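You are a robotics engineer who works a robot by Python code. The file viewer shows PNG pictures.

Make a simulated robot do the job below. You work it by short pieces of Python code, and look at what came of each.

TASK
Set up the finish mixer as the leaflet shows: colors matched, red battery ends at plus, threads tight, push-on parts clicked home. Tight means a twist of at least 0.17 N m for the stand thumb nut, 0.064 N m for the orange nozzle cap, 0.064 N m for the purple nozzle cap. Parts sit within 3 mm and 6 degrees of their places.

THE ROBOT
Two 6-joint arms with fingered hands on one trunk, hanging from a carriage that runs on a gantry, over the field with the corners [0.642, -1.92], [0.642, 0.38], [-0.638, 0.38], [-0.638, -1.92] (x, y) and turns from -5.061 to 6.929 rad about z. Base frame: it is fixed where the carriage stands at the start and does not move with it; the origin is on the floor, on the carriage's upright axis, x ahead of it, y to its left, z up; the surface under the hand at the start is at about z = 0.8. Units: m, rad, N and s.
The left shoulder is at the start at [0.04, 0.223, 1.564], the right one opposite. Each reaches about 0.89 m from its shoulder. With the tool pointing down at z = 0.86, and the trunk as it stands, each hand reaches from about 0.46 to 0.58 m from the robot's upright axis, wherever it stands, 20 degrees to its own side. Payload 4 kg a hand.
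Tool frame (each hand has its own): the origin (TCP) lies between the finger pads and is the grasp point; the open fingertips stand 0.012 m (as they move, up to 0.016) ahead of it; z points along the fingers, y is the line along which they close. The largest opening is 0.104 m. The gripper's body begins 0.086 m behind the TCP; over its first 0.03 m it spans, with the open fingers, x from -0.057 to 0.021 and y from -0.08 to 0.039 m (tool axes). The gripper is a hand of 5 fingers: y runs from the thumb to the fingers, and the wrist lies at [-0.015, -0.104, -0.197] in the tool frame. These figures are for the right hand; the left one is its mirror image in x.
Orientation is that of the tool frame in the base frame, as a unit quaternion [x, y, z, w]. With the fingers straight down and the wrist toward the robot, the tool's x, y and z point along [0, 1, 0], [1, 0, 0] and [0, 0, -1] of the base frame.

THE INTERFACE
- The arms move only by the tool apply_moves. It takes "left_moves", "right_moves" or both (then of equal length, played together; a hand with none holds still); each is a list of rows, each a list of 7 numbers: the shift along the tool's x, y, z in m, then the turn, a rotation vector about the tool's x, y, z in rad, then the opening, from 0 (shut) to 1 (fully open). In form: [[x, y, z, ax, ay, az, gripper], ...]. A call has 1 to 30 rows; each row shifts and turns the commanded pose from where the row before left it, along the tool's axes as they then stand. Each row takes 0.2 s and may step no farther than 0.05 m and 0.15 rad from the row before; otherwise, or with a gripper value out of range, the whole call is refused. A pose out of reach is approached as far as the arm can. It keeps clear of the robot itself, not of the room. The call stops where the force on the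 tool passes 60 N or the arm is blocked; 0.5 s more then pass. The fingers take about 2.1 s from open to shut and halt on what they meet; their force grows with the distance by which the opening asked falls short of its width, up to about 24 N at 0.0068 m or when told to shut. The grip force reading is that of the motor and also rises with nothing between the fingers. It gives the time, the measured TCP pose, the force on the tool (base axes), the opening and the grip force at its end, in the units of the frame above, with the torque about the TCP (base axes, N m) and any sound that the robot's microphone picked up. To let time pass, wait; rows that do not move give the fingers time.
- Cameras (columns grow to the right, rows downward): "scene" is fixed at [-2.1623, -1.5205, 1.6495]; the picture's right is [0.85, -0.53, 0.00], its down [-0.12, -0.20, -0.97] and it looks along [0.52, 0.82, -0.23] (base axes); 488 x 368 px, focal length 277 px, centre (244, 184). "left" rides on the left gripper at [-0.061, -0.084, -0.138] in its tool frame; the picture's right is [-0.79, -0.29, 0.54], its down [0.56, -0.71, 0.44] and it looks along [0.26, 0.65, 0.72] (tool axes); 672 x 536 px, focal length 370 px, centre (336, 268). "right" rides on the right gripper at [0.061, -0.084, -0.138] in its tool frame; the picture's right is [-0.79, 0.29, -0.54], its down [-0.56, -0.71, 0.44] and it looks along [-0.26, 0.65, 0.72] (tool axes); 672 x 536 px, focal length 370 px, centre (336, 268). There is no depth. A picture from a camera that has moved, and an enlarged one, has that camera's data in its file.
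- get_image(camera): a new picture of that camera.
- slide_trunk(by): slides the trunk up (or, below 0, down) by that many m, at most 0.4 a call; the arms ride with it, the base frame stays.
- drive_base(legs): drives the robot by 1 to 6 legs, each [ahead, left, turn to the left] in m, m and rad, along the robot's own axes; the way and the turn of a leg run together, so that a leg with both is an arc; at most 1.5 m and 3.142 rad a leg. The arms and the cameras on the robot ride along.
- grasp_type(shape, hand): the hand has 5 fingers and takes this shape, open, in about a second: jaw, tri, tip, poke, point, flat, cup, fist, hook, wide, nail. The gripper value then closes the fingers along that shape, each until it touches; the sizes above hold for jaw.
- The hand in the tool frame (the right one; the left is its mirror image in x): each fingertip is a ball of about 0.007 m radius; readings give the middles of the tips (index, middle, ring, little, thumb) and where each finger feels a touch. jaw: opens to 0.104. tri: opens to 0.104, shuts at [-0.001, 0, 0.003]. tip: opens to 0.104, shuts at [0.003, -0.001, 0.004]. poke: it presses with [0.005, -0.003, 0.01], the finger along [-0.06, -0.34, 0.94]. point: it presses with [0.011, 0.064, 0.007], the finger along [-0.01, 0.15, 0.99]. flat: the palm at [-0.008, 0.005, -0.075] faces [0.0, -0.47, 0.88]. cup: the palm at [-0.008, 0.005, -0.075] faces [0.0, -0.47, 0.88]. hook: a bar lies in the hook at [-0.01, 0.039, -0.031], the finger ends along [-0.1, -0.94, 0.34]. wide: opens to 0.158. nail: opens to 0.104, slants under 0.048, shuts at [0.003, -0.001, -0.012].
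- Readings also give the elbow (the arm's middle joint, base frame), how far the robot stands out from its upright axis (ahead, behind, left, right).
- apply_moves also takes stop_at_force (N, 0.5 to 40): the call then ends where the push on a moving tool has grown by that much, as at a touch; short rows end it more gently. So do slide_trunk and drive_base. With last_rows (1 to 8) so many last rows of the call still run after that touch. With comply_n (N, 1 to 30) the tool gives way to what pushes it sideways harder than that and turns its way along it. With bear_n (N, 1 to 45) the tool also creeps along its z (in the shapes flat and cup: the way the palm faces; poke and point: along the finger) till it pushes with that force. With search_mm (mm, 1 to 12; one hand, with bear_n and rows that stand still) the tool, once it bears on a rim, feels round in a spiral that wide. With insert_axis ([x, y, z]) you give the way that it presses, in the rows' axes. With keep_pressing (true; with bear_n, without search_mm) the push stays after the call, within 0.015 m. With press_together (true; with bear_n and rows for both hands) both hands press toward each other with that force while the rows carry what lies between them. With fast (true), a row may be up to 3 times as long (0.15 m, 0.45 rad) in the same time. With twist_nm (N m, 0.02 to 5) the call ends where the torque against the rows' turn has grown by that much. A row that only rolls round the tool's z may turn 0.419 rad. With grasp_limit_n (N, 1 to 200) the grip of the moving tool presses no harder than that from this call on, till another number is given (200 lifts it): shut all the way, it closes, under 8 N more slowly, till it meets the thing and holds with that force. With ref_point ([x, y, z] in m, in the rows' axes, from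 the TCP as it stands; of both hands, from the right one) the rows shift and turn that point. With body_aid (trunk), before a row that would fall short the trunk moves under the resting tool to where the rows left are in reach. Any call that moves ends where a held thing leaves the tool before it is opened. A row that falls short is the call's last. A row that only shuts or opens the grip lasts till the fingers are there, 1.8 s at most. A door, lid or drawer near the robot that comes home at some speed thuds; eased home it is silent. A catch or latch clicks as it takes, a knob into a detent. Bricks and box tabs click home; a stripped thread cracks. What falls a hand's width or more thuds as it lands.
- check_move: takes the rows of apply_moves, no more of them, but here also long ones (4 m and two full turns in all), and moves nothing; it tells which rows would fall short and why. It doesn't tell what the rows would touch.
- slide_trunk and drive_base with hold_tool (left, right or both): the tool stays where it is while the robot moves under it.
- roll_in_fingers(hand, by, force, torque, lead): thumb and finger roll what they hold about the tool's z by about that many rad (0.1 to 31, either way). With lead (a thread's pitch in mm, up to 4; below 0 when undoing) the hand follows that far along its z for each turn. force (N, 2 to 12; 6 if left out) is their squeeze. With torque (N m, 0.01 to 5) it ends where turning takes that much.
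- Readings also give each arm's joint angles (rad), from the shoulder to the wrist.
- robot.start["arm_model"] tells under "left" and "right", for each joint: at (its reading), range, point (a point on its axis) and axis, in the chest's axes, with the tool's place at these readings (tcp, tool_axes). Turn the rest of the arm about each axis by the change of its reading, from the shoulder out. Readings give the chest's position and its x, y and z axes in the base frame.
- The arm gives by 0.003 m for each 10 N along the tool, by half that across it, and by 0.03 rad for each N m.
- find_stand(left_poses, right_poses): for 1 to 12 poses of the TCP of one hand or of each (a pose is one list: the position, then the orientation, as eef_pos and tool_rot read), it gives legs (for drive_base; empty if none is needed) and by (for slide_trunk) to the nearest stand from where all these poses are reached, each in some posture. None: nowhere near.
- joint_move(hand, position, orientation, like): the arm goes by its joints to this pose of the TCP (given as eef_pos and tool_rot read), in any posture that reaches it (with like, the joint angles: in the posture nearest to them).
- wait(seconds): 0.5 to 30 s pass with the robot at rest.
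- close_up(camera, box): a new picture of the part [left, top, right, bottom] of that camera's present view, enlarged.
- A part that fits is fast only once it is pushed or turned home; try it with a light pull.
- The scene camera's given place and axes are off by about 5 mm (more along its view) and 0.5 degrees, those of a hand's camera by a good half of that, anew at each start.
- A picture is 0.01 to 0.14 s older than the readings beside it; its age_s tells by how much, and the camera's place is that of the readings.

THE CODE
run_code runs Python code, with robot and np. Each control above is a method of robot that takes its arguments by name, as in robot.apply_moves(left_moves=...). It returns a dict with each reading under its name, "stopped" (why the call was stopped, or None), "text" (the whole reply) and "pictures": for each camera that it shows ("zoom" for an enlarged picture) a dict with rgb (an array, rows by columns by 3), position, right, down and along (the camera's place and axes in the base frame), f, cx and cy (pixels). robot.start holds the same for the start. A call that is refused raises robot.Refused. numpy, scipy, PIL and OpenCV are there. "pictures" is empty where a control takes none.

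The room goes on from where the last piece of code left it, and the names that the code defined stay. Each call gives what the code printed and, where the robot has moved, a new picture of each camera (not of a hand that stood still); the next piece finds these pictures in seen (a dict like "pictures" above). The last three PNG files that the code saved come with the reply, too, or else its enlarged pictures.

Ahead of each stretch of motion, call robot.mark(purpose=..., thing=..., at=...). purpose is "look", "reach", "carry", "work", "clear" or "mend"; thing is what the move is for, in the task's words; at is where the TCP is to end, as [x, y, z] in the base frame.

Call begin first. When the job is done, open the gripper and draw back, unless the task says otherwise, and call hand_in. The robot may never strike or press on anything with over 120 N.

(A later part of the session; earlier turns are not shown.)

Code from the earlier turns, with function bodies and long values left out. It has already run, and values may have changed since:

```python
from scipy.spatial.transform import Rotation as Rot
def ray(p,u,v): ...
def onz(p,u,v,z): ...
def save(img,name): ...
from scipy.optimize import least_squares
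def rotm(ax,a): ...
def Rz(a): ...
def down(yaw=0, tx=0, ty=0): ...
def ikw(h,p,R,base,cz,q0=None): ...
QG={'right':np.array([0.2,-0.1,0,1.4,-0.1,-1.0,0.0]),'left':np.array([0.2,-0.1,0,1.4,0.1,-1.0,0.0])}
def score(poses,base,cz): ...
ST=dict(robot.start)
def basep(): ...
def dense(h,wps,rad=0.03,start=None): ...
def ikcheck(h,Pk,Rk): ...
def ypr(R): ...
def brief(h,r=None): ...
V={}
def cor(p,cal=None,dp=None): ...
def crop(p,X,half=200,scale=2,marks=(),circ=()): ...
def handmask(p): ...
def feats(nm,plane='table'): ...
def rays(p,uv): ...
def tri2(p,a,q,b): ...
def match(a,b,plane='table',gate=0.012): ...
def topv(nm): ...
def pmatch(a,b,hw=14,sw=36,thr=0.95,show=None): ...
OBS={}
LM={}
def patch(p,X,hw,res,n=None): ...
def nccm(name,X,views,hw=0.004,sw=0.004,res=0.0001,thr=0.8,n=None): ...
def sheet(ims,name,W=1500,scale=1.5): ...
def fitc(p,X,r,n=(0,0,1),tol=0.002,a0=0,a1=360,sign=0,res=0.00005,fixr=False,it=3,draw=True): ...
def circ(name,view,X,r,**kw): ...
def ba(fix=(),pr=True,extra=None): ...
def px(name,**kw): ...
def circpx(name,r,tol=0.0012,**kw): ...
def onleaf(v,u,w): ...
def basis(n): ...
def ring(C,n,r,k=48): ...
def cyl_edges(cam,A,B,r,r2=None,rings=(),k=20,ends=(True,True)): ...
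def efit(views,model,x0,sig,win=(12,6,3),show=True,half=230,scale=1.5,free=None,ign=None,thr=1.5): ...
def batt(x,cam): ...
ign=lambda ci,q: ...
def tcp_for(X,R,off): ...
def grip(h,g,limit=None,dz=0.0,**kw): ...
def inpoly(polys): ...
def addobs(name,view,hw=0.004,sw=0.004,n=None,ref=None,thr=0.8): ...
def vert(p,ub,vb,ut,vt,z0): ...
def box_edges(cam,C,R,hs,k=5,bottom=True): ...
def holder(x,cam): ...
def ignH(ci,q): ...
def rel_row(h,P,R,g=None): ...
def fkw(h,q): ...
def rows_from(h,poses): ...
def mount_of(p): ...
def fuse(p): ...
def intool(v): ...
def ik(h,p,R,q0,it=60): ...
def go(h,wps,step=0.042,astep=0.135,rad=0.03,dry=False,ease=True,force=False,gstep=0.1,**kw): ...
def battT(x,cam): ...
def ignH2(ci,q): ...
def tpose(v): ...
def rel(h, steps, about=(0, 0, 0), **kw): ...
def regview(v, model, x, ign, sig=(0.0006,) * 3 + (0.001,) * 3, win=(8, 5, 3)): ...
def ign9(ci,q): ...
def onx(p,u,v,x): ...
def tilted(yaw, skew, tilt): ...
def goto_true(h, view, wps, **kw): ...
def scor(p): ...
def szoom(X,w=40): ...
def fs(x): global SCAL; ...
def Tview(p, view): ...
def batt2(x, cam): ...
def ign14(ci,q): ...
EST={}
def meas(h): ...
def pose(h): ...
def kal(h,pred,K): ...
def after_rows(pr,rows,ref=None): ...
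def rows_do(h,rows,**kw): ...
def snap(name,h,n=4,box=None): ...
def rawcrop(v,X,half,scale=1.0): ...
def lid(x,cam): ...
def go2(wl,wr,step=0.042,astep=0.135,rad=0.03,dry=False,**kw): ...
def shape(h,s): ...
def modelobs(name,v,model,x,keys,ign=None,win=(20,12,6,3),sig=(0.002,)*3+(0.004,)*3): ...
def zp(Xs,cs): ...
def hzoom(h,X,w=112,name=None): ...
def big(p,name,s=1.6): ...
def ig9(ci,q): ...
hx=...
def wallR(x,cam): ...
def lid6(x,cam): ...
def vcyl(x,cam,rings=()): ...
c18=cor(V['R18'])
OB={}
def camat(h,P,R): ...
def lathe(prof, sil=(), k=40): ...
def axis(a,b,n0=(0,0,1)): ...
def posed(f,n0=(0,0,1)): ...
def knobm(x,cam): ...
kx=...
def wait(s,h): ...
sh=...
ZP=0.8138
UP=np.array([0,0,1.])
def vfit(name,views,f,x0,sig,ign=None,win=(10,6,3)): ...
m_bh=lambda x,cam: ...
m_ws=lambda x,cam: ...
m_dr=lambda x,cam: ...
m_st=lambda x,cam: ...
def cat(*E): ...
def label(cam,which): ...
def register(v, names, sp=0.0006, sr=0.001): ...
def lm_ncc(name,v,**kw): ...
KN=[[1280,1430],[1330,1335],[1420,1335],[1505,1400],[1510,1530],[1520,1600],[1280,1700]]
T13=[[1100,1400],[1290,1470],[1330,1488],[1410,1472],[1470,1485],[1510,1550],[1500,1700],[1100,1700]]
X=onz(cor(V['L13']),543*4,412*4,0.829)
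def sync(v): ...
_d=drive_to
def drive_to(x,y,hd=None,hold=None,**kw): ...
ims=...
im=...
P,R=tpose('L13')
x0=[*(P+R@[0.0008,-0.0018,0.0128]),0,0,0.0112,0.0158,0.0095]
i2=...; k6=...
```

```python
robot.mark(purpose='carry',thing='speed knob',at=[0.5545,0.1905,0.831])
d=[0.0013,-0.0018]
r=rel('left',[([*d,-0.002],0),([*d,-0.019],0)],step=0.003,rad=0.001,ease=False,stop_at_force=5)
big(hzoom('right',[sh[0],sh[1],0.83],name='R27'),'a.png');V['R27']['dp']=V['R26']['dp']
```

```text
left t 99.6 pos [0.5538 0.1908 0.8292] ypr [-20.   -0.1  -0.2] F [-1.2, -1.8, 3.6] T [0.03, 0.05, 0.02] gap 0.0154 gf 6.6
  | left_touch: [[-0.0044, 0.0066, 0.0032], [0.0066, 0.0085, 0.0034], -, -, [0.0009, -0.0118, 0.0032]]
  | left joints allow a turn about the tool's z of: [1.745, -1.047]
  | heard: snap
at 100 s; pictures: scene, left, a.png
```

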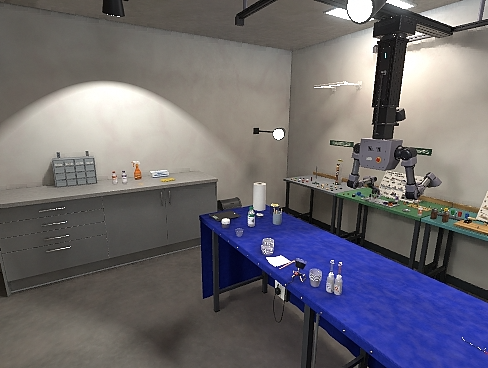

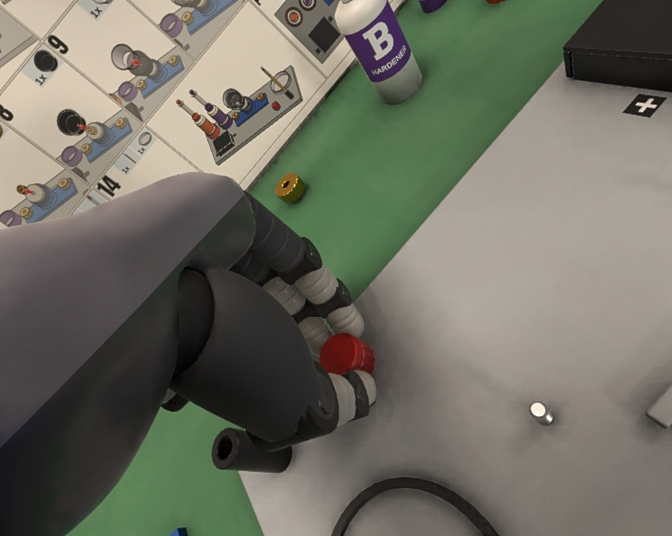

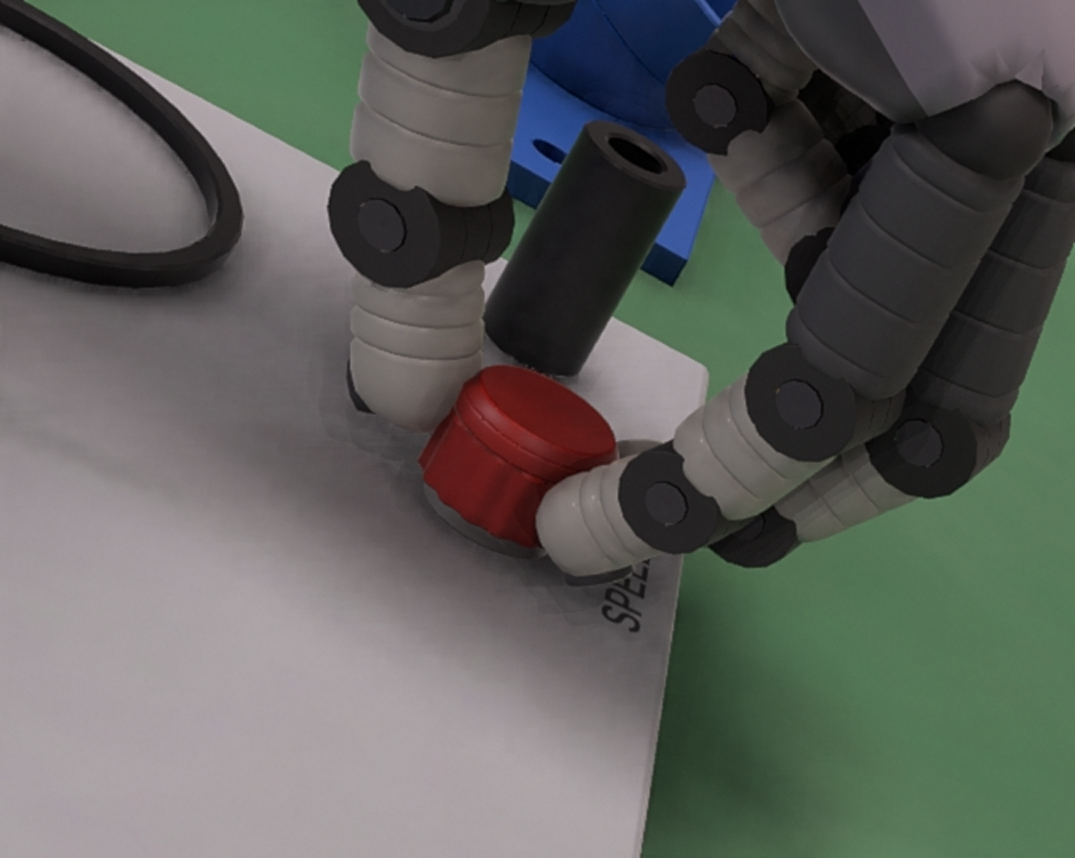

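```python
robot.mark(purpose='clear',thing='speed knob',at=[0.554,0.191,0.89])
grip('left',0.33)
def stand_geo(x):
    cx,cy,z0,th,hw,hl,t,hxo,hs,sx,sz,tilt,ro,ri,dep=x[:15]
    R=Rz(th)@(Rot.from_rotvec([x[15],x[16],0]).as_matrix() if len(x)>15 else np.eye(3));C=np.array([cx,cy,z0])
    n=R@[np.sin(tilt),0,np.cos(tilt)];return R,C,n,C+R@[sx,0,sz]
def stand(x,cam):
    cx,cy,z0,th,hw,hl,t,hxo,hs,sx,sz,tilt,ro,ri,dep=x[:15];R,C,n,S=stand_geo(x)
    P,T=box_edges(cam,C+R@[0,0,t/2],R,[hw,hl,t/2],k=16);l=(P-C)@R;m=np.abs(l[:,1])>0.028;E=[(P[m],T[m])]
    for s in(1,-1): E.append(ring(C+R@[hxo,s*hs,t],R[:,2],0.0036,16)[:2])
    E.append(lathe([(0,ro-0.0003,'all'),(0,ri+0.0003,'all')],[(-0.012,ro,-0.001,ro)])(S,n,cam))
    return cat(*E)
im=regview('L12',lambda x,cam:cat(vcyl(OB['motor'],cam),knobm([0.5261,0.4847,0.8005,0,0,0.0112,0.0156,0.0095],cam)),None,lambda ci,q:q[:,0]>2684,win=(10,6,3))
x0=[0.5593,0.394,0.8,np.radians(-2.2),0.022,0.062,0.005,-0.0025,0.05,0.006,0.032,np.radians(30),0.0213,0.018,0.014]
sgS=[.003,.003,.0003,.05,.002,.002,.001,.003,.001,.004,.004,.1,.002,.002,.001]
sx,im=efit(['L0','R18','L12'],stand,x0,sgS,win=(25,16,10,6,3));print(sx,np.degrees(sx[[3,11]]))
sheet(im,'a.png',scale=1.2)
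```

```text
left t 102.0 pos [0.5549 0.191  0.8303] ypr [-20.1   0.   -0.2] F [0.6, 0.2, -0.4] T [-0.03, 0.0, 0.02] gap 0.0335 gf 0.0
  | left_mean force: [-0.46, 0.01, 0.48]
  | right_mean force: [-0.27, 0.06, 0.02]
  | left joints allow a turn about the tool's z of: [1.745, -1.047]
  tips [-0.0081, 0.0241, 0.0041] [0.0103, 0.0238, 0.0041] [0.0002, -0.0265, 0.003]
L12 dp [ 0.9692  0.4425  0.4269 -0.345  -0.6449 -1.1855]
[ 0.562   0.3926  0.8003 -0.0702  0.022   0.0618  0.006  -0.0041  0.0499  0.0018  0.0354  0.5342  0.0186  0.0181  0.014 ] [-4.0248 30.6076]
at 102 s; pictures: scene, left, a.png
```

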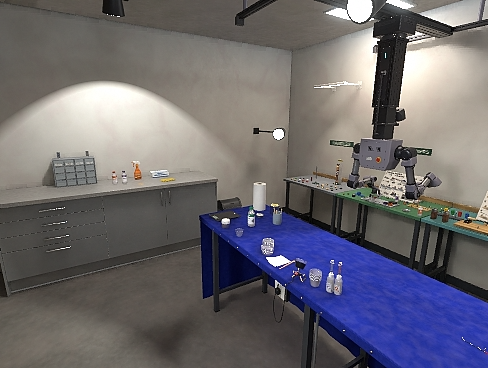

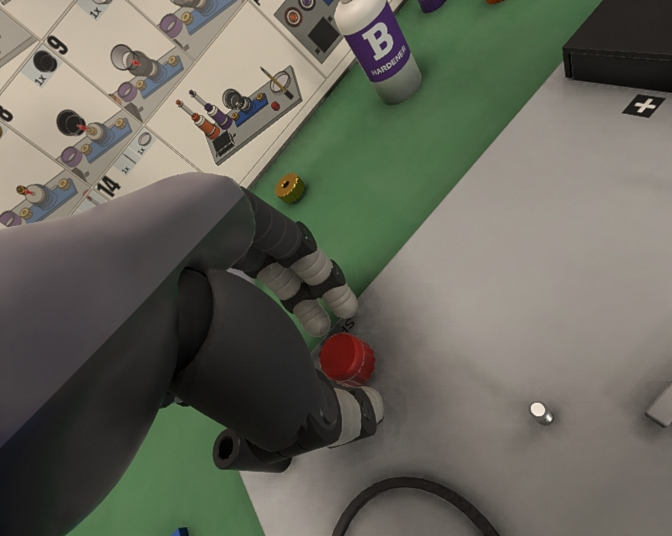

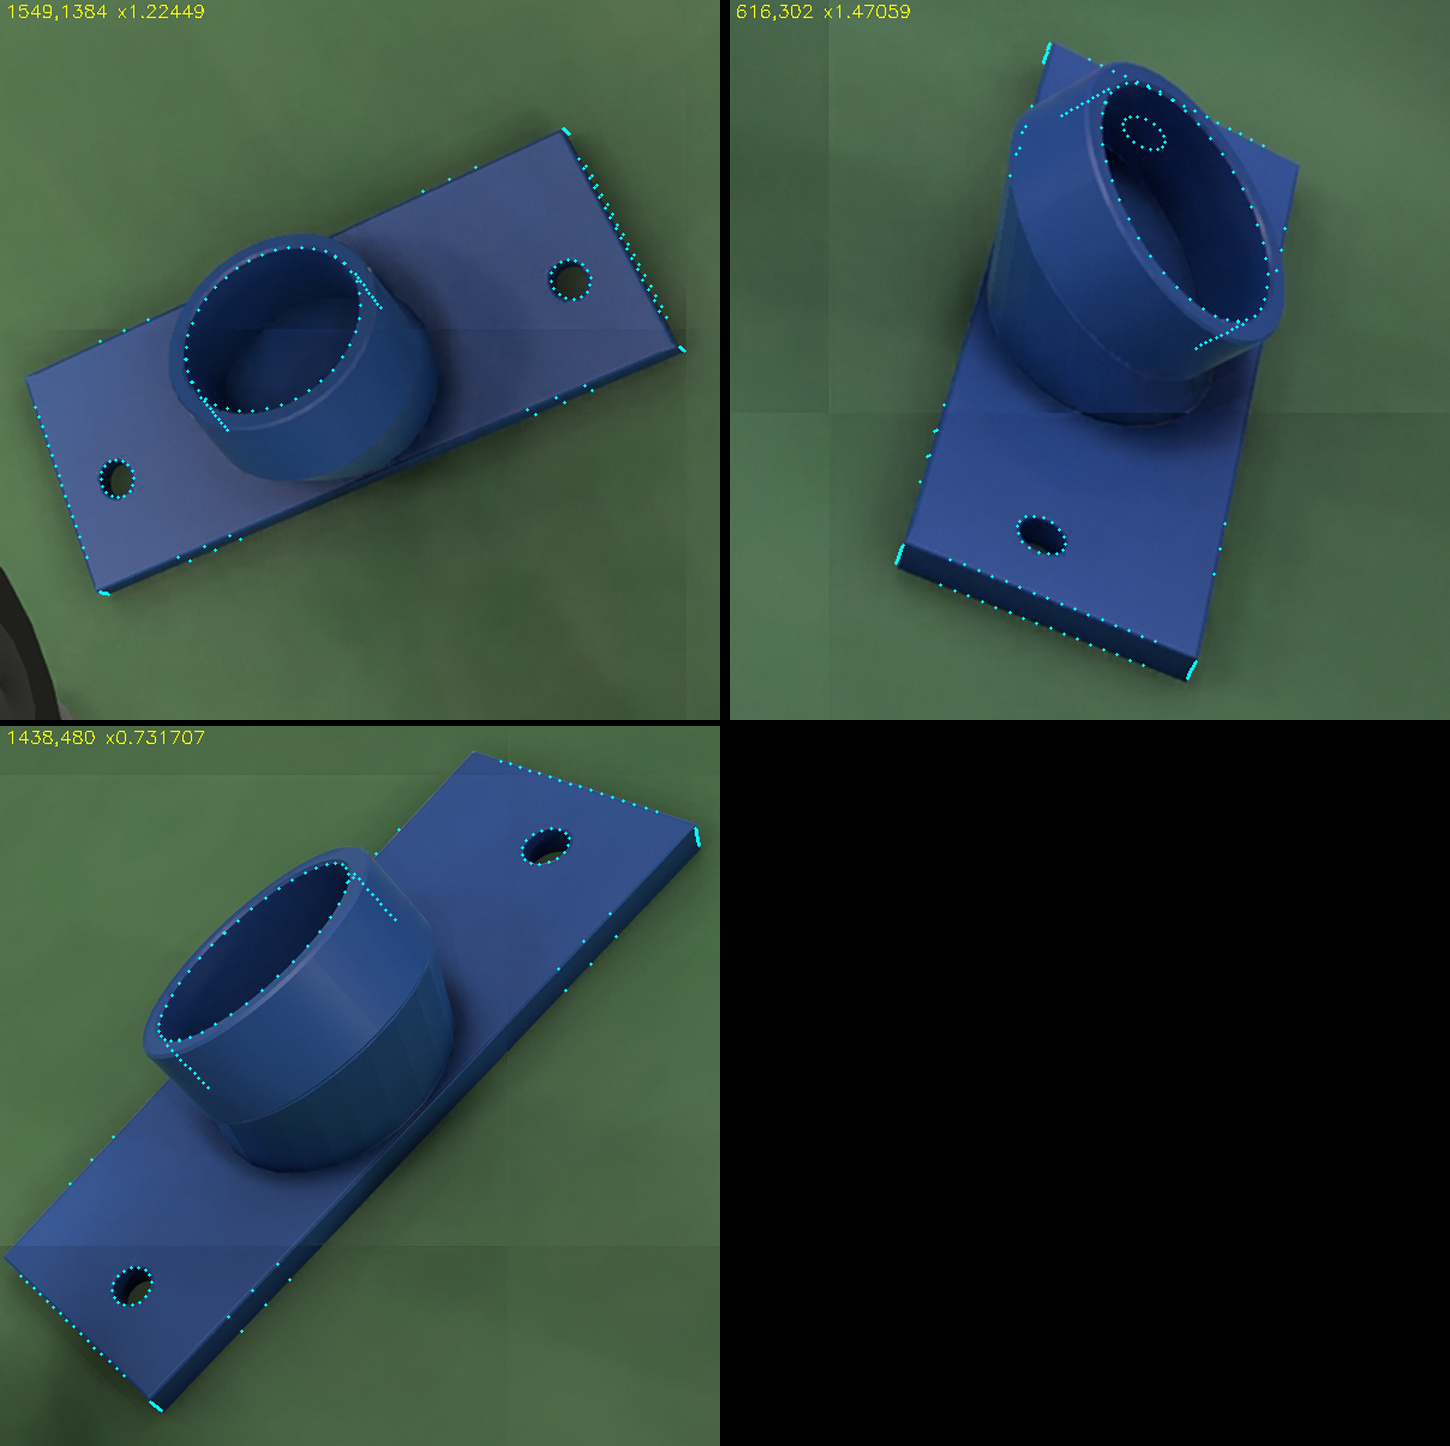

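```python
sx[12]=0.0215;sx[11]=np.radians(30);sgS[11]=0.01
sx,im=efit(['L0','R18','L12'],stand,sx,sgS,win=(6,4,3));print(sx,np.degrees(sx[[3,11]]))
def tiltY(yaw,t=30,hd=0): return Rz(np.radians(hd))@rotm([0,1,0],np.radians(t))@down(yaw)
b,cz=basep()
for yaw in(-90,-45,0):
  print('yaw',yaw)
  for x in(0.25,0.3,0.35,0.4,0.45):
    print(x,[np.round(min(score([('left',[x,y,z_],tiltY(yaw)) for z_ in(0.835,0.92)],(0,0,0),cz)),3) for y in(0.1,0.15,0.2,0.25,0.3,0.35,0.4)])
print(ikw('left',[0.35,0.22,0.835],tiltY(-90),(0,0,0),cz,QG['left']))
```

```text
[ 0.562   0.3925  0.8003 -0.0702  0.022   0.0618  0.006  -0.0041  0.0499  0.0018  0.0353  0.5178  0.0221  0.0179  0.014 ] [-4.0198 29.6665]
yaw -90
0.25 [np.float64(-0.129), np.float64(-0.105), np.float64(-0.067), np.float64(-0.026), np.float64(0.012), np.float64(0.029), np.float64(0.033)]
0.3 [np.float64(-0.112), np.float64(-0.101), np.float64(-0.079), np.float64(-0.054), np.float64(-0.034), np.float64(-0.021), np.float64(-0.019)]
0.35 [np.float64(-0.091), np.float64(-0.09), np.float64(-0.081), np.float64(-0.07), np.float64(-0.06), np.float64(-0.055), np.float64(-0.056)]
0.4 [np.float64(-0.065), np.float64(-0.072), np.float64(-0.072), np.float64(-0.07), np.float64(-0.068), np.float64(-0.067), np.float64(-0.066)]
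0.45 [np.float64(-0.03), np.float64(-0.042), np.float64(-0.049), np.float64(-0.052), np.float64(-0.052), np.float64(-0.047), np.float64(-0.054)]
yaw -45
0.25 [np.float64(-0.191), np.float64(-0.025), np.float64(-0.004), np.float64(0.067), np.float64(0.064), np.float64(0.053), np.float64(0.039)]
0.3 [np.float64(-0.141), np.float64(-0.023), np.float64(-0.01), np.float64(0.044), np.float64(0.08), np.float64(0.076), np.float64(0.069)]
0.35 [np.float64(-0.096), np.float64(-0.014), np.float64(-0.007), np.float64(0.025), np.float64(0.073), np.float64(0.093), np.float64(0.088)]
0.4 [np.float64(-0.111), np.float64(0.004), np.float64(0.006), np.float64(0.023), np.float64(0.05), np.float64(0.078), np.float64(0.095)]
0.45 [np.float64(-0.062), np.float64(0.034), np.float64(0.031), np.float64(0.038), np.float64(0.051), np.float64(0.067), np.float64(0.073)]
yaw 0
0.25 [np.float64(-0.346), np.float64(-0.138), np.float64(-0.116), np.float64(0.059), np.float64(0.062), np.float64(0.052), np.float64(0.033)]
0.3 [np.float64(-0.211), np.float64(-0.087), np.float64(-0.156), np.float64(0.047), np.float64(0.055), np.float64(0.068), np.float64(0.06)]
0.35 [np.float64(-0.144), np.float64(-0.195), np.float64(-0.101), np.float64(0.048), np.float64(0.051), np.float64(0.085), np.float64(0.081)]
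0.4 [np.float64(-0.091), np.float64(-0.144), np.float64(-0.055), np.float64(0.06), np.float64(0.061), np.float64(0.082), np.float64(0.1)]
0.45 [np.float64(-0.206), np.float64(-0.153), np.float64(-0.016), np.float64(0.083), np.float64(0.083), np.float64(0.097), np.float64(0.116)]
(array([ 0.2387,  0.1281,  0.    ,  1.3932,  0.8531, -2.0071, -1.2094]), np.float64(0.013525297604922675), np.float64(0.0), np.float64(0.1085445474627701))
at 102 s; pictures: none, as the robot has not moved
```

```python
for cz_ in(1.44,1.50):
 for yaw in(-90,-20):
  print('cz',cz_,'yaw',yaw)
  for x in(0.2,0.25,0.3,0.35,0.4):
    print(x,[float(np.round(min(score([('left',[x,y,z_],tiltY(yaw)) for z_ in(0.835,0.90)],(0,0,0),cz_)),3)) for y in(0.1,0.15,0.2,0.25,0.3,0.35,0.4)])
```

```text
cz 1.44 yaw -90
0.2 [-0.033, -0.029, -0.011, 0.021, 0.054, 0.078, 0.088]
0.25 [-0.03, -0.03, -0.02, -0.004, 0.015, 0.029, 0.033]
0.3 [-0.019, -0.024, -0.021, -0.014, -0.007, -0.002, 0.0]
0.35 [-0.002, -0.01, -0.014, -0.013, -0.011, -0.009, -0.011]
0.4 [0.034, 0.017, 0.008, 0.004, -0.01, -0.03, -0.056]
cz 1.44 yaw -20
0.2 [-0.12, -0.127, 0.015, 0.088, 0.084, 0.079, 0.07]
0.25 [-0.086, -0.174, 0.036, 0.097, 0.094, 0.09, 0.084]
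0.3 [-0.206, -0.128, 0.056, 0.109, 0.106, 0.103, 0.099]
0.35 [-0.162, -0.085, 0.075, 0.122, 0.12, 0.117, 0.112]
0.4 [-0.176, -0.047, 0.092, 0.138, 0.13, 0.119, 0.105]
cz 1.5 yaw -90
0.2 [-0.002, 0.04, 0.046, 0.059, 0.074, 0.08, 0.06]
0.25 [0.019, 0.04, 0.04, 0.046, 0.053, 0.058, 0.027]
0.3 [0.039, 0.051, 0.045, 0.045, 0.044, -0.002, -0.026]
0.35 [0.034, 0.034, 0.022, -0.005, -0.019, -0.038, -0.065]
0.4 [-0.031, -0.031, -0.036, -0.042, -0.059, -0.078, -0.103]
cz 1.5 yaw -20
0.2 [-0.199, -0.134, 0.054, 0.115, 0.112, 0.109, 0.106]
0.25 [-0.169, -0.103, 0.068, 0.122, 0.12, 0.118, 0.115]
0.3 [-0.211, -0.071, 0.081, 0.132, 0.131, 0.128, 0.115]
0.35 [-0.167, -0.041, 0.094, 0.134, 0.126, 0.114, 0.099]
0.4 [-0.125, -0.013, 0.106, 0.111, 0.103, 0.091, 0.074]
at 102 s; pictures: none, as the robot has not moved
```

```python
b,cz=basep()
for x in(0.35,0.4,0.45,0.5):
    print(x,[float(np.round(min(score([('left',[x,y,z_],down(-93)) for z_ in(0.83,0.91)],(0,0,0),cz)),3)) for y in(0.1,0.15,0.2,0.25,0.3,0.35,0.4)])
```

```text
0.35 [-0.039, 0.007, 0.047, 0.096, 0.095, 0.09, 0.083]
0.4 [-0.052, 0.021, 0.042, 0.075, 0.109, 0.104, 0.093]
0.45 [-0.012, 0.042, 0.05, 0.066, 0.083, 0.092, 0.075]
0.5 [0.047, 0.072, 0.07, 0.074, 0.08, 0.063, 0.034]
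at 102 s; pictures: none, as the robot has not moved
```

```python
p,R=pose('left');B=np.array([b[0],b[1],0])
Rs,Cs,ns,Ss=stand_geo(sx);G=Cs+Rs@[-0.003,0,0.0275];Rg=down(-90+np.degrees(sx[3]));T=tcp_for(G,Rg,[0.0005,-0.0015,0.0037]);print(T)
robot.mark(purpose='reach',thing='stand',at=list(T))
go('left',[(p+[0,0,0.05],R,0.4),(B+[0.40,0.28,0.90],Rg,0.6)],rad=0.025)
drive_to(T[0]-0.40,T[1]-0.28)
go('left',[(T+[0,0,0.042],Rg,0.6)],step=0.025)
snap('L14','left');print(ST['left_fingertips'])
big(hzoom('right',G,w=150,name='R28'),'a.png')
```

```text
[0.5584 0.3913 0.8315]
left t 104.7 pos [0.5176 0.2028 0.8991] ypr [-93.9   0.    0.2] F [0.3, -0.1, -0.3] T [0.03, -0.01, -0.02] gap 0.0626 gf 0.0
  | left joints allow a turn about the tool's z of: [0.175, -2.094]
base [0.1579 0.1068 0.0063] 1.3737 None L [0.5582 0.387  0.8981] R [ 0.6273 -0.0101  0.9756]
left t 107.9 pos [0.558  0.3912 0.873 ] ypr [-94.    0.1  -0.1] F [-0.4, 0.0, -0.8] T [0.03, 0.02, -0.01] gap 0.0627 gf 0.1
  | left joints allow a turn about the tool's z of: [0.175, -2.269]
[[-0.0091, 0.038, 0.0043], [0.0104, 0.0379, 0.0043], [0.0261, -0.0067, -0.0547], [0.0418, -0.0101, -0.0619], [0.0001, -0.0386, 0.0032]]
at 108 s; pictures: scene, right, left, a.png
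```

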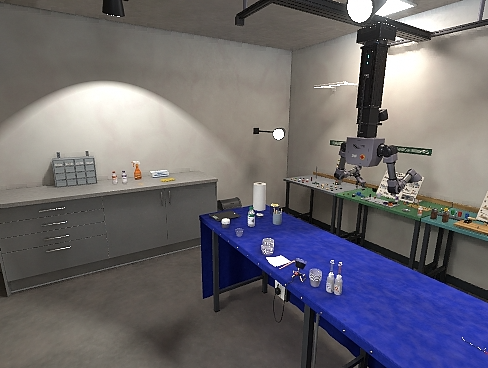

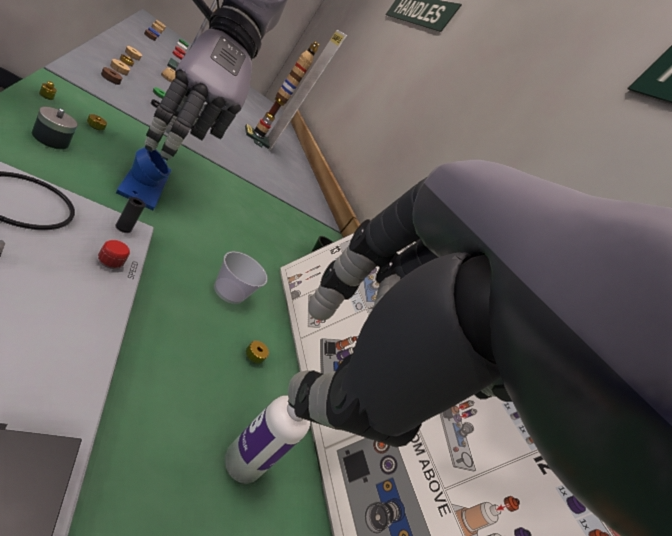

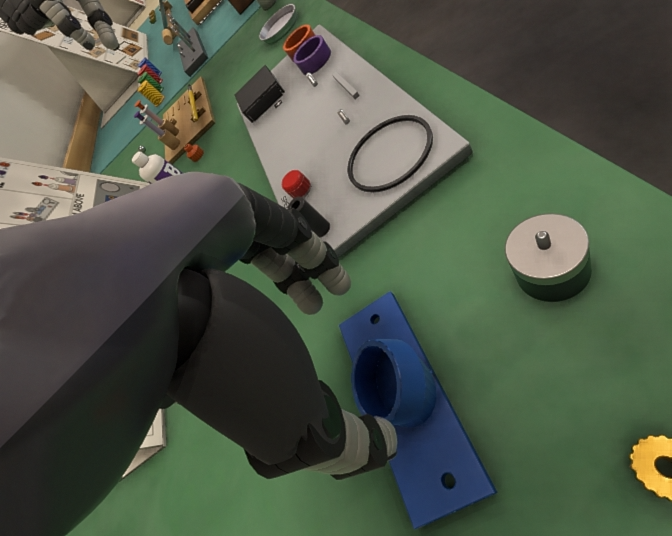

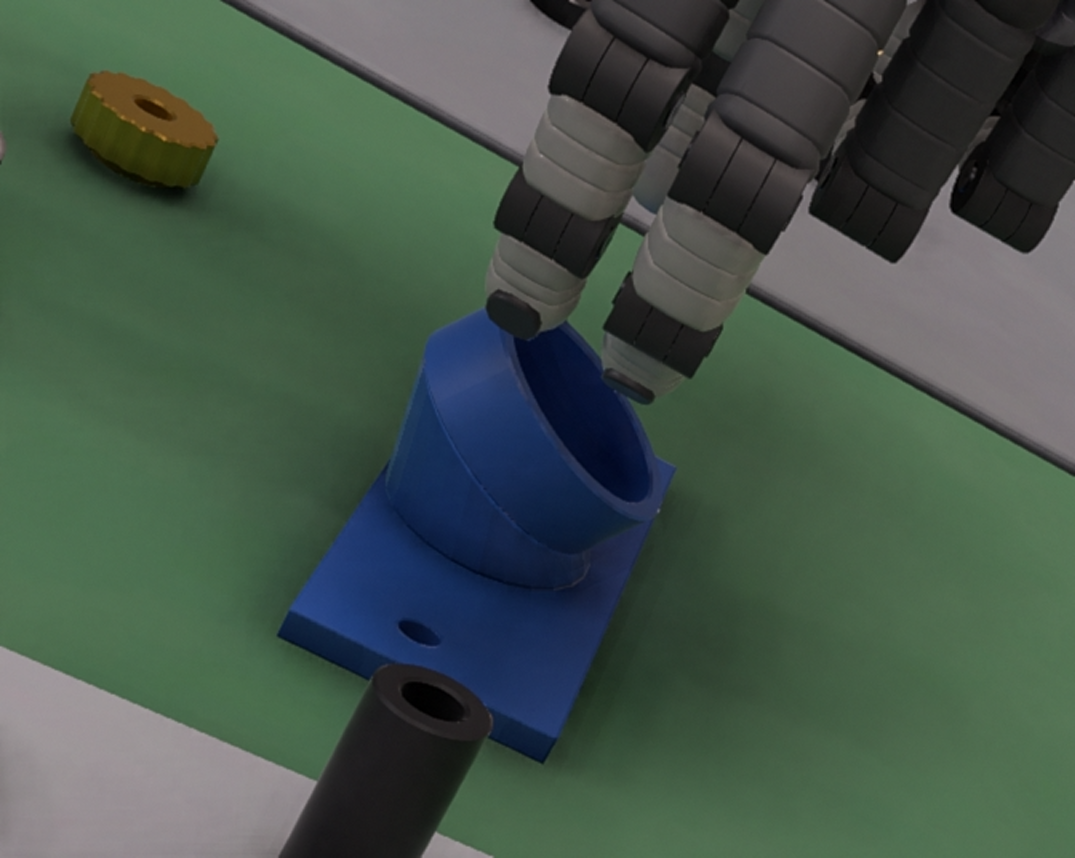

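```python
ims=[circ('motor','L14',LM['motor'],0.0177,tol=0.002),circ('sthole1','L14',LM['sthole1'],0.0036,tol=0.0015),circ('studL','L14',LM['studL'],0.002,tol=0.001)]
H2=Cs+Rs@[sx[7],sx[8],sx[6]]
for v in('L0','L12','L14'): ims.append(circ('sthole2',v,H2,0.0036,tol=0.0015))
ims.append(circ('sthole1','L12',LM['sthole1'],0.0036,tol=0.0015))
for v in('L0','R18','L14'): ims.append(circ('dring',v,[*OB['dr'][:2],ZP+0.003],0.0369,tol=0.001))
OBS.pop('dring')
print(match('L0','L12','leaf'))
sheet(ims,'a.png',scale=1.2)
ba(extra=zp,pr=False);print(V['L14']['dp']*1e3,LM['studL'],LM['studR'],LM['sthole1'],LM['sthole2'])
```

```text
motor L14 [0.4544 0.3841 0.831 ] r 0.01759 inl 0.93
sthole1 L14 [0.5538 0.3447 0.8056] r 0.00354 inl 1.00
studL L14 [0.4824 0.1557 0.8281] r 0.00201 inl 0.74
sthole2 L0 [0.5614 0.4428 0.8062] r 0.00366 inl 0.87
sthole2 L12 [0.5614 0.4425 0.8062] r 0.00351 inl 1.00
sthole2 L14 [0.5607 0.4445 0.8062] r 0.00352 inl 1.00
sthole1 L12 [0.5548 0.3426 0.8056] r 0.00352 inl 1.00
dring L0 [0.4765 0.2318 0.8168] r 0.03687 inl 0.71
dring R18 [0.4766 0.2319 0.8168] r 0.03687 inl 0.89
dring L14 [0.4755 0.2317 0.8168] r 0.03659 inl 0.78
49
cost 175.34032779919312 
left [-0.2022  2.7231 -0.4716 -0.5713 -0.808   2.4292] sd [0.2735 0.2514 0.533  0.8239 0.7811 0.6298] 
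right [-2.816   3.062   1.5619  0.598   0.695   0.5309] sd [0.267  0.2553 0.4292 0.6861 0.6622 0.5964]
[ 0.1994 -0.5097  0.0047 -0.0805 -0.1474 -0.0057] [0.4834 0.1562 0.8287] [0.4816 0.0562 0.8289] [0.5547 0.344  0.8055] [0.5618 0.4436 0.805 ]
at 108 s; pictures: a.png
```

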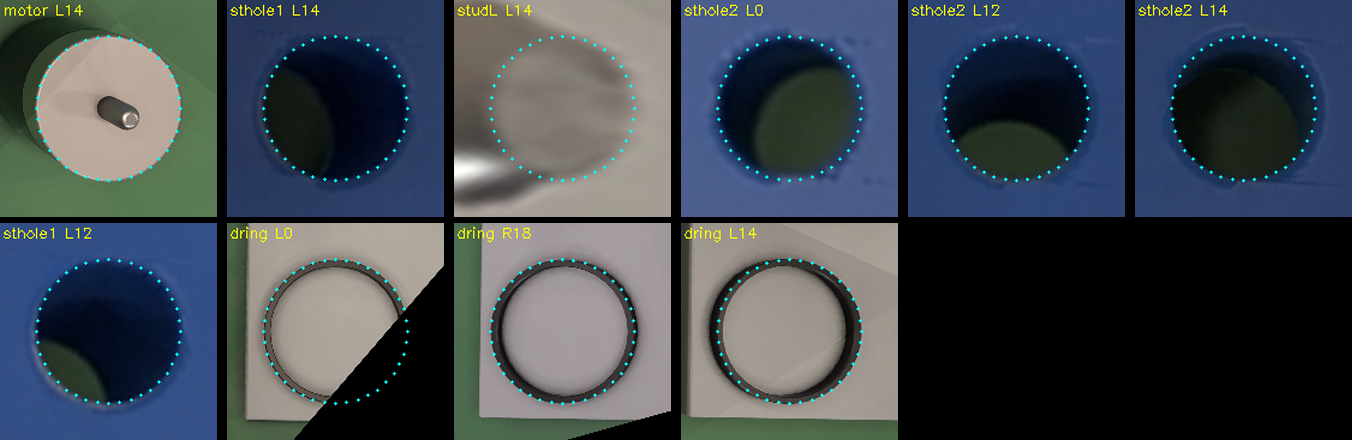

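```python
sync('L14')
TH14=[[1180,1500],[1330,1500],[1400,1640],[1470,1655],[1570,1675],[1600,1750],[1560,1860],[1380,1920],[1180,2000]]
sx,im=efit(['L0','R18','L12','L14'],stand,sx,sgS,win=(6,4,3),ign=lambda ci,q:inpoly([TH14])(0,q) if ci==3 else np.zeros(len(q),bool));print(sx,np.degrees(sx[[3,11]]))
Rs,Cs,ns,Ss=stand_geo(sx);G=Cs+Rs@[-0.003,0,0.0275];Rg=down(-90+np.degrees(sx[3]));T=tcp_for(G,Rg,[0.0005,-0.001,0.0037]);print(T)
r=go('left',[(T+[0,0,0.028],Rg),(T,Rg)],step=0.005,rad=0.005,ease=False,stop_at_force=3)
def close(h,limit):
    r=rows_do(h,[[0,0,0,0,0,0,0.0]]*4,grasp_limit_n=limit);tp=ST[h+'_fingertips'];print('  tips',tp[0],tp[1],tp[4]);return r
if not r['stopped']: close('left',9)
snap('L15','left')
big(hzoom('right',G,w=150,name='R29'),'a.png')
```

```text
[ 0.5622  0.3934  0.7996 -0.0693  0.022   0.0618  0.0059 -0.0041  0.0499  0.0018  0.0354  0.5168  0.022   0.018   0.014 ] [-3.9692 29.6132]
[0.5586 0.3927 0.8308]
left t 110.1 pos [0.5586 0.3932 0.8309] ypr [-94.   -0.    0.2] F [0.9, -0.8, -0.2] T [-0.02, -0.02, -0.01] gap 0.0627 gf 0.1
  | left joints allow a turn about the tool's z of: [0.349, -2.443]
left t 112.4 pos [0.5586 0.3937 0.8309] ypr [-94.   -0.    0.2] F [-0.1, 0.9, 0.3] T [-0.01, 0.02, 0.05] gap 0.0348 gf 9.0
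  | left_mean force: [0.03, -0.02, 0.13]
  | left_touch: [[-0.0071, 0.0185, 0.0049], [0.009, 0.019, 0.0033], -, -, [0.0008, -0.0232, 0.0037]]
  | right_mean force: [0.12, -0.01, 0.02]
  | left joints allow a turn about the tool's z of: [0.349, -2.443]
  tips [-0.0086, 0.0245, 0.0048] [0.0094, 0.024, 0.0042] [0.0009, -0.0274, 0.0029]
at 112 s; pictures: scene, left, a.png
```

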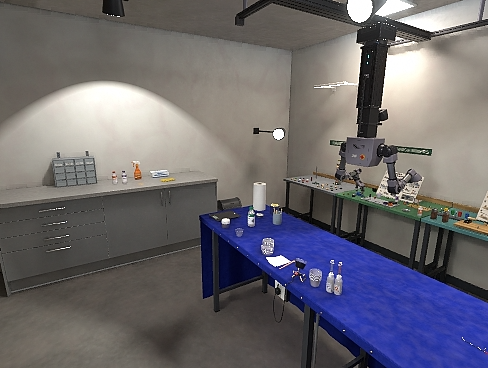

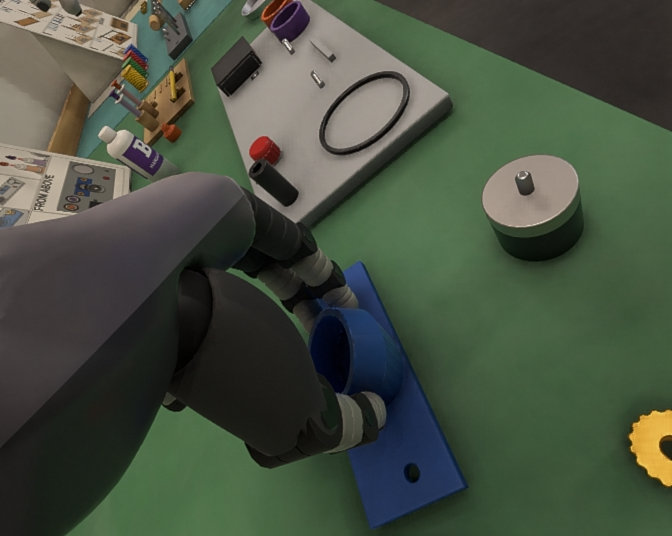

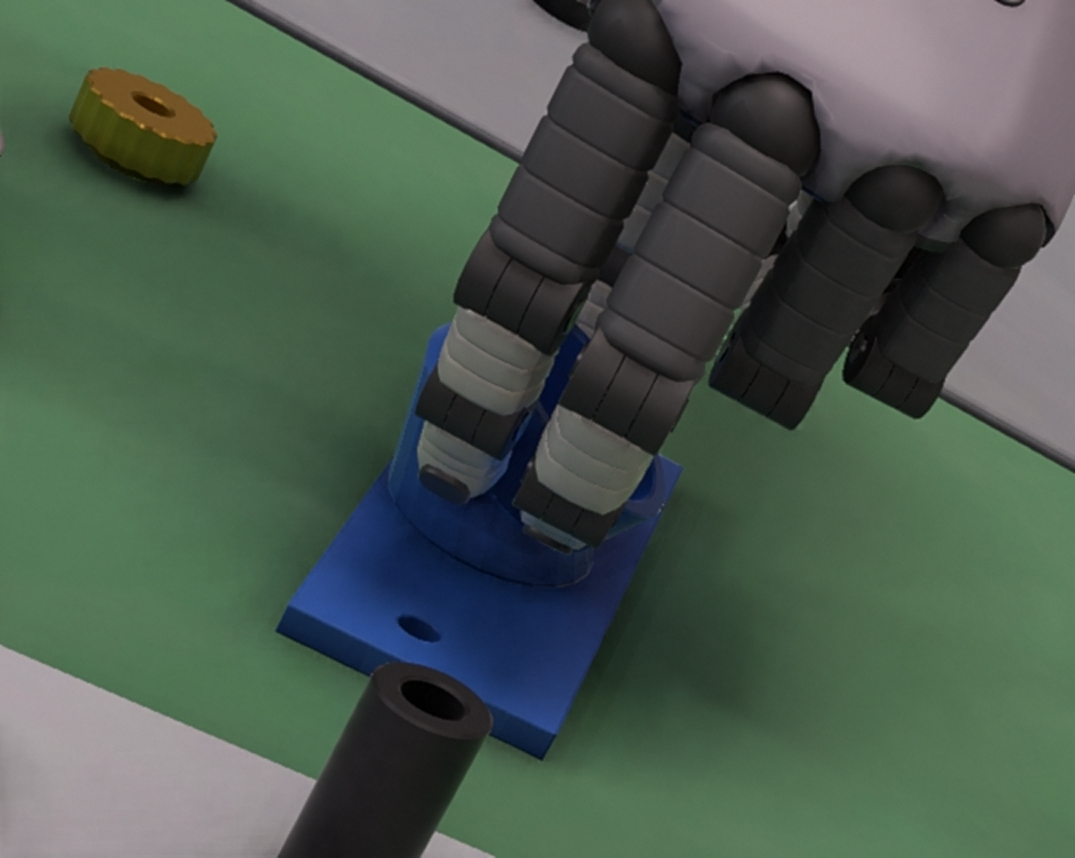

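```python
p,R=pose('left');mid=(LM['studL']+LM['studR'])/2;dl=LM['studL']-LM['studR'];thp=np.arctan2(-dl[0],dl[1]);print(mid,np.degrees(thp))
Ct=np.array([mid[0],mid[1],0.836])-Rz(thp)@[sx[7],0,0];R2=Rz(thp-sx[3]+np.radians(1))@R;off=R.T@(Cs+[0.0005,0.001,0]-p);T=Ct-R2@off;print(T)
robot.mark(purpose='carry',thing='stand',at=list(T-[0,0,0.022]))
go('left',[(p+[0,0,0.02],R),(p+[0,0,0.072],R2)],step=0.025)
b,cz=basep();p,R=pose('left');drive_to(b[0]+T[0]-p[0],b[1]+T[1]-p[1])
go('left',[(T,R2)],step=0.02)
snap('L16','left')
big(hzoom('right',[0.485,0.09,0.835],w=150,name='R30'),'a.png')
save(V['L16']['rgb'][900:2144,1100:2200],'b.png')
```

```text
[0.4825 0.1062 0.8288] -1.0184927384319193
[0.4825 0.1051 0.8673]
left t 113.6 pos [0.5586 0.3936 0.903 ] ypr [-90.   -0.2   0.2] F [-1.0, 0.0, -0.2] T [-0.03, 0.02, 0.02] gap 0.0356 gf 8.7
  | left_touch: [[-0.0067, 0.0199, 0.0048], [0.0084, 0.0195, 0.0043], -, -, [0.0007, -0.0224, 0.004]]
  | left joints allow a turn about the tool's z of: [0.349, -2.094]
base [ 0.0788 -0.1805  0.0045] 1.3746 None L [0.4814 0.1032 0.903 ] R [ 0.5491 -0.2994  0.9755]
left t 117.5 pos [0.4821 0.1059 0.8675] ypr [-90.1  -0.    0.3] F [0.5, 1.0, -0.8] T [-0.01, -0.01, 0.01] gap 0.0353 gf 8.2
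  | left_touch: [[-0.0081, 0.0195, 0.0052], [0.0088, 0.0191, 0.0031], -, -, [0.0007, -0.0232, 0.0035]]
  | left joints allow a turn about the tool's z of: [0.349, -2.269]
at 118 s; pictures: scene, right, left, a.png, b.png
```

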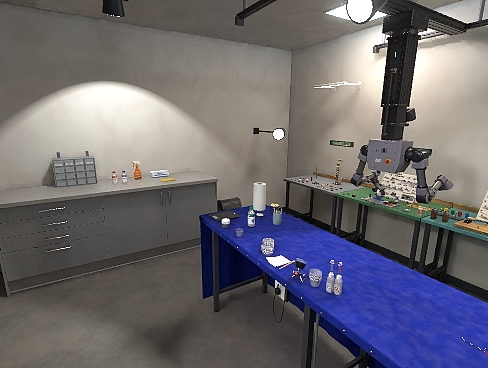

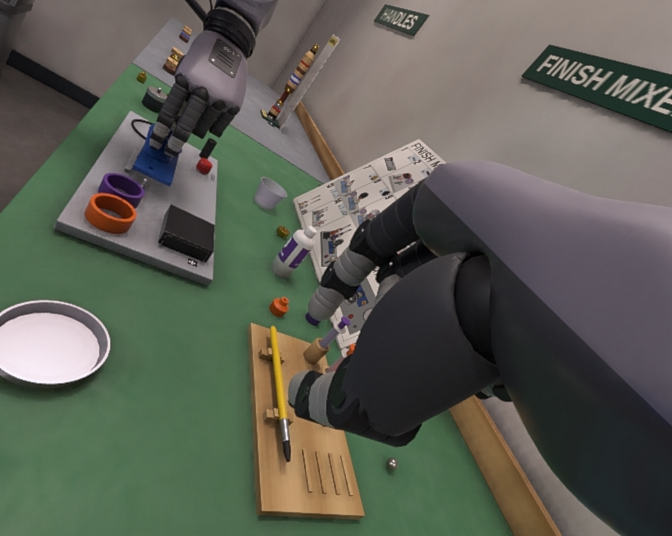

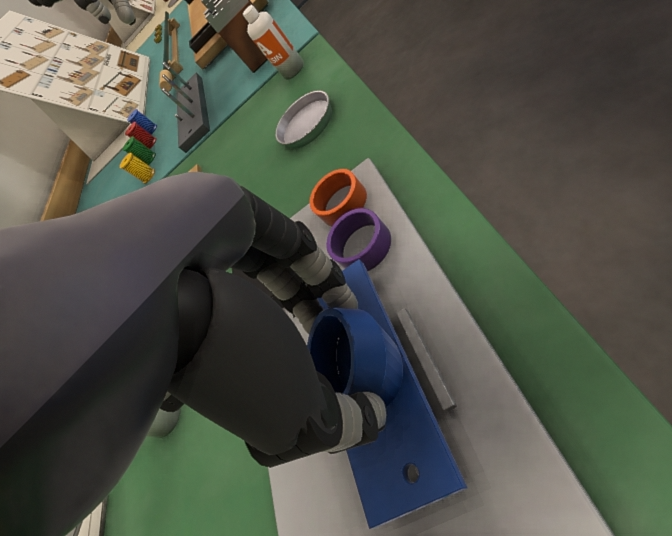

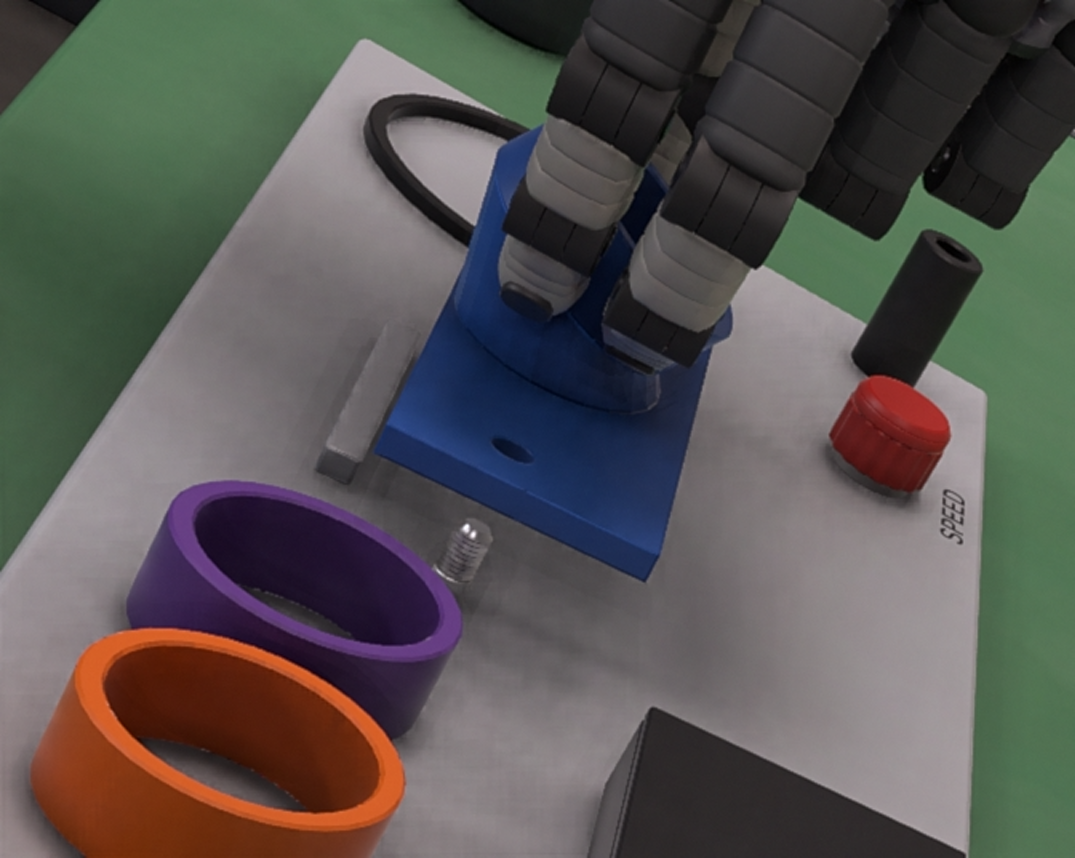

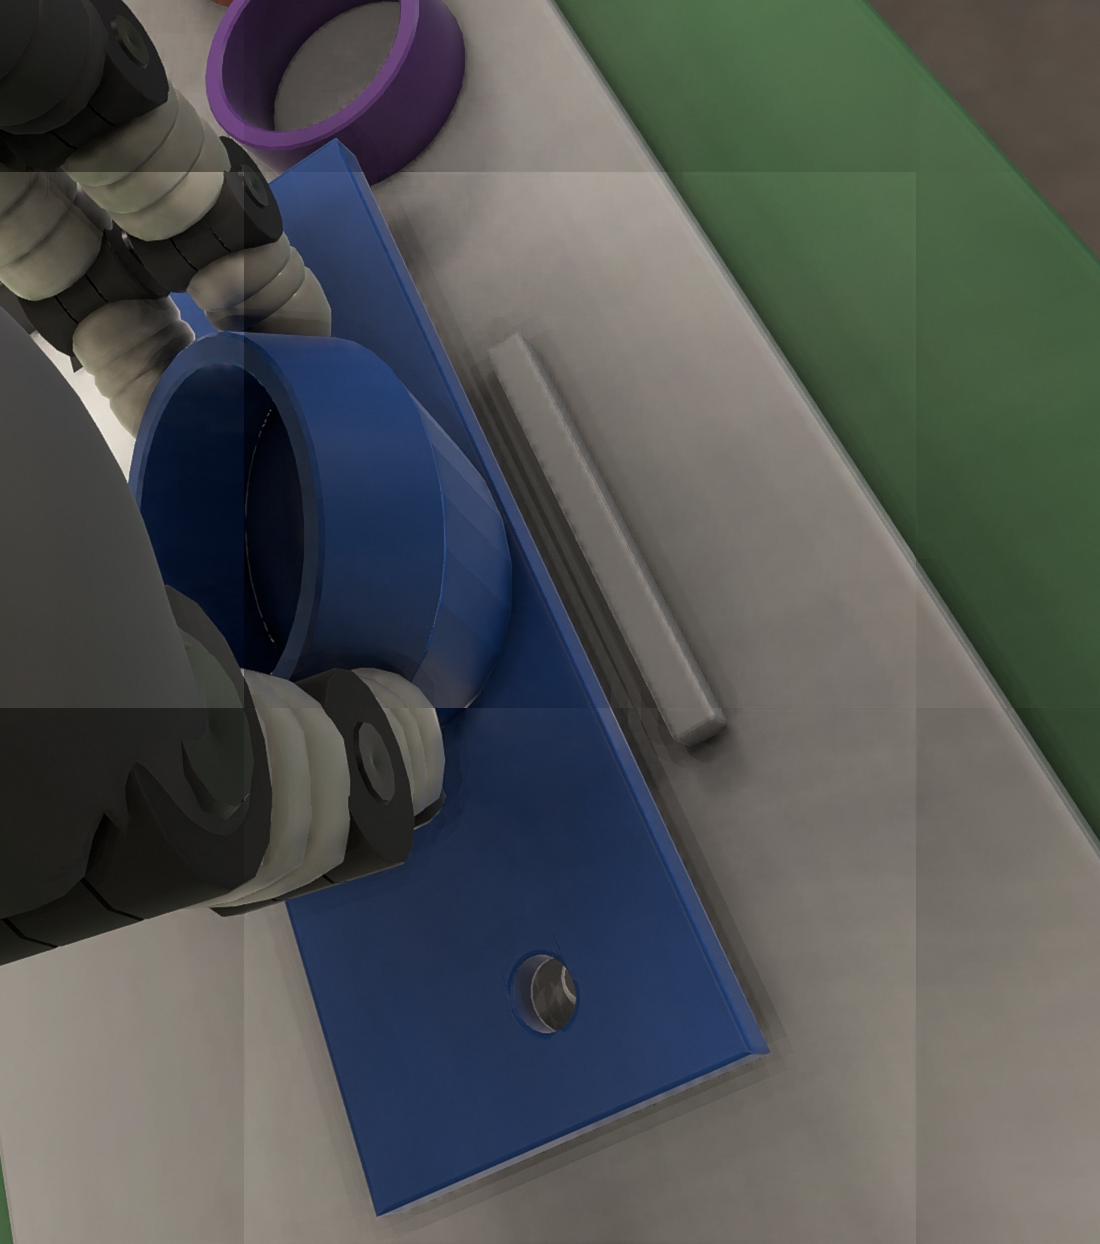

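```python
def outside(p,q,m=4):
    H,W=p['rgb'].shape[:2];return (q[:,0]<m)|(q[:,1]<m)|(q[:,0]>W-m)|(q[:,1]>H-m)
def igv(views,polys=None):
    polys=polys or {}
    def f(ci,q):
        v=views[ci];o=outside(V[v],q)
        for pl in polys.get(v,[]): o|=inpoly([pl])(0,q)
        return o
    return f
m_rg=lambda x,cam:lathe([(0,x[3],'front'),(x[2]-0.0006,x[3],'back'),(x[2],x[4]+0.0007,'all')],[(0.001,x[3],x[2]-0.001,x[3])],k=70)(np.array([x[0],x[1],ZP]),UP,cam)
vs=['R5','R7','R11','L14'];ims=[]
ims+=vfit('rgP',vs,m_rg,[0.4605,0.0135,0.017,0.0215,0.018],[.002,.002,.002,.001,.001],ign=igv(vs),win=(16,10,6,3))
ims+=vfit('rgO',vs,m_rg,[0.4597,-0.0365,0.017,0.0215,0.018],[.002,.002,.002,.001,.001],ign=igv(vs),win=(16,10,6,3))
def m_pl(x,cam):
    P,T=box_edges(cam,[x[0],x[1],(ZP+0.8)/2],Rz(x[2]),[x[3],x[4],(ZP-0.8)/2],k=40);return P,T
vs=['R18','L14','L0','R5'];ims+=vfit('pl',vs,m_pl,[0.5035,0.106,np.radians(-1),0.075,0.17],[.003,.003,.01,.003,.003],ign=igv(vs),win=(16,10,6,3))
sheet(ims,'a.png',scale=0.62)
```

```text
rgP [0.4629 0.0144 0.0181 0.0207 0.017 ]
rgO [ 0.4621 -0.0355  0.0181  0.0209  0.0169]
pl [ 0.5044  0.106  -0.0176  0.0752  0.1714]
at 118 s; pictures: a.png
```

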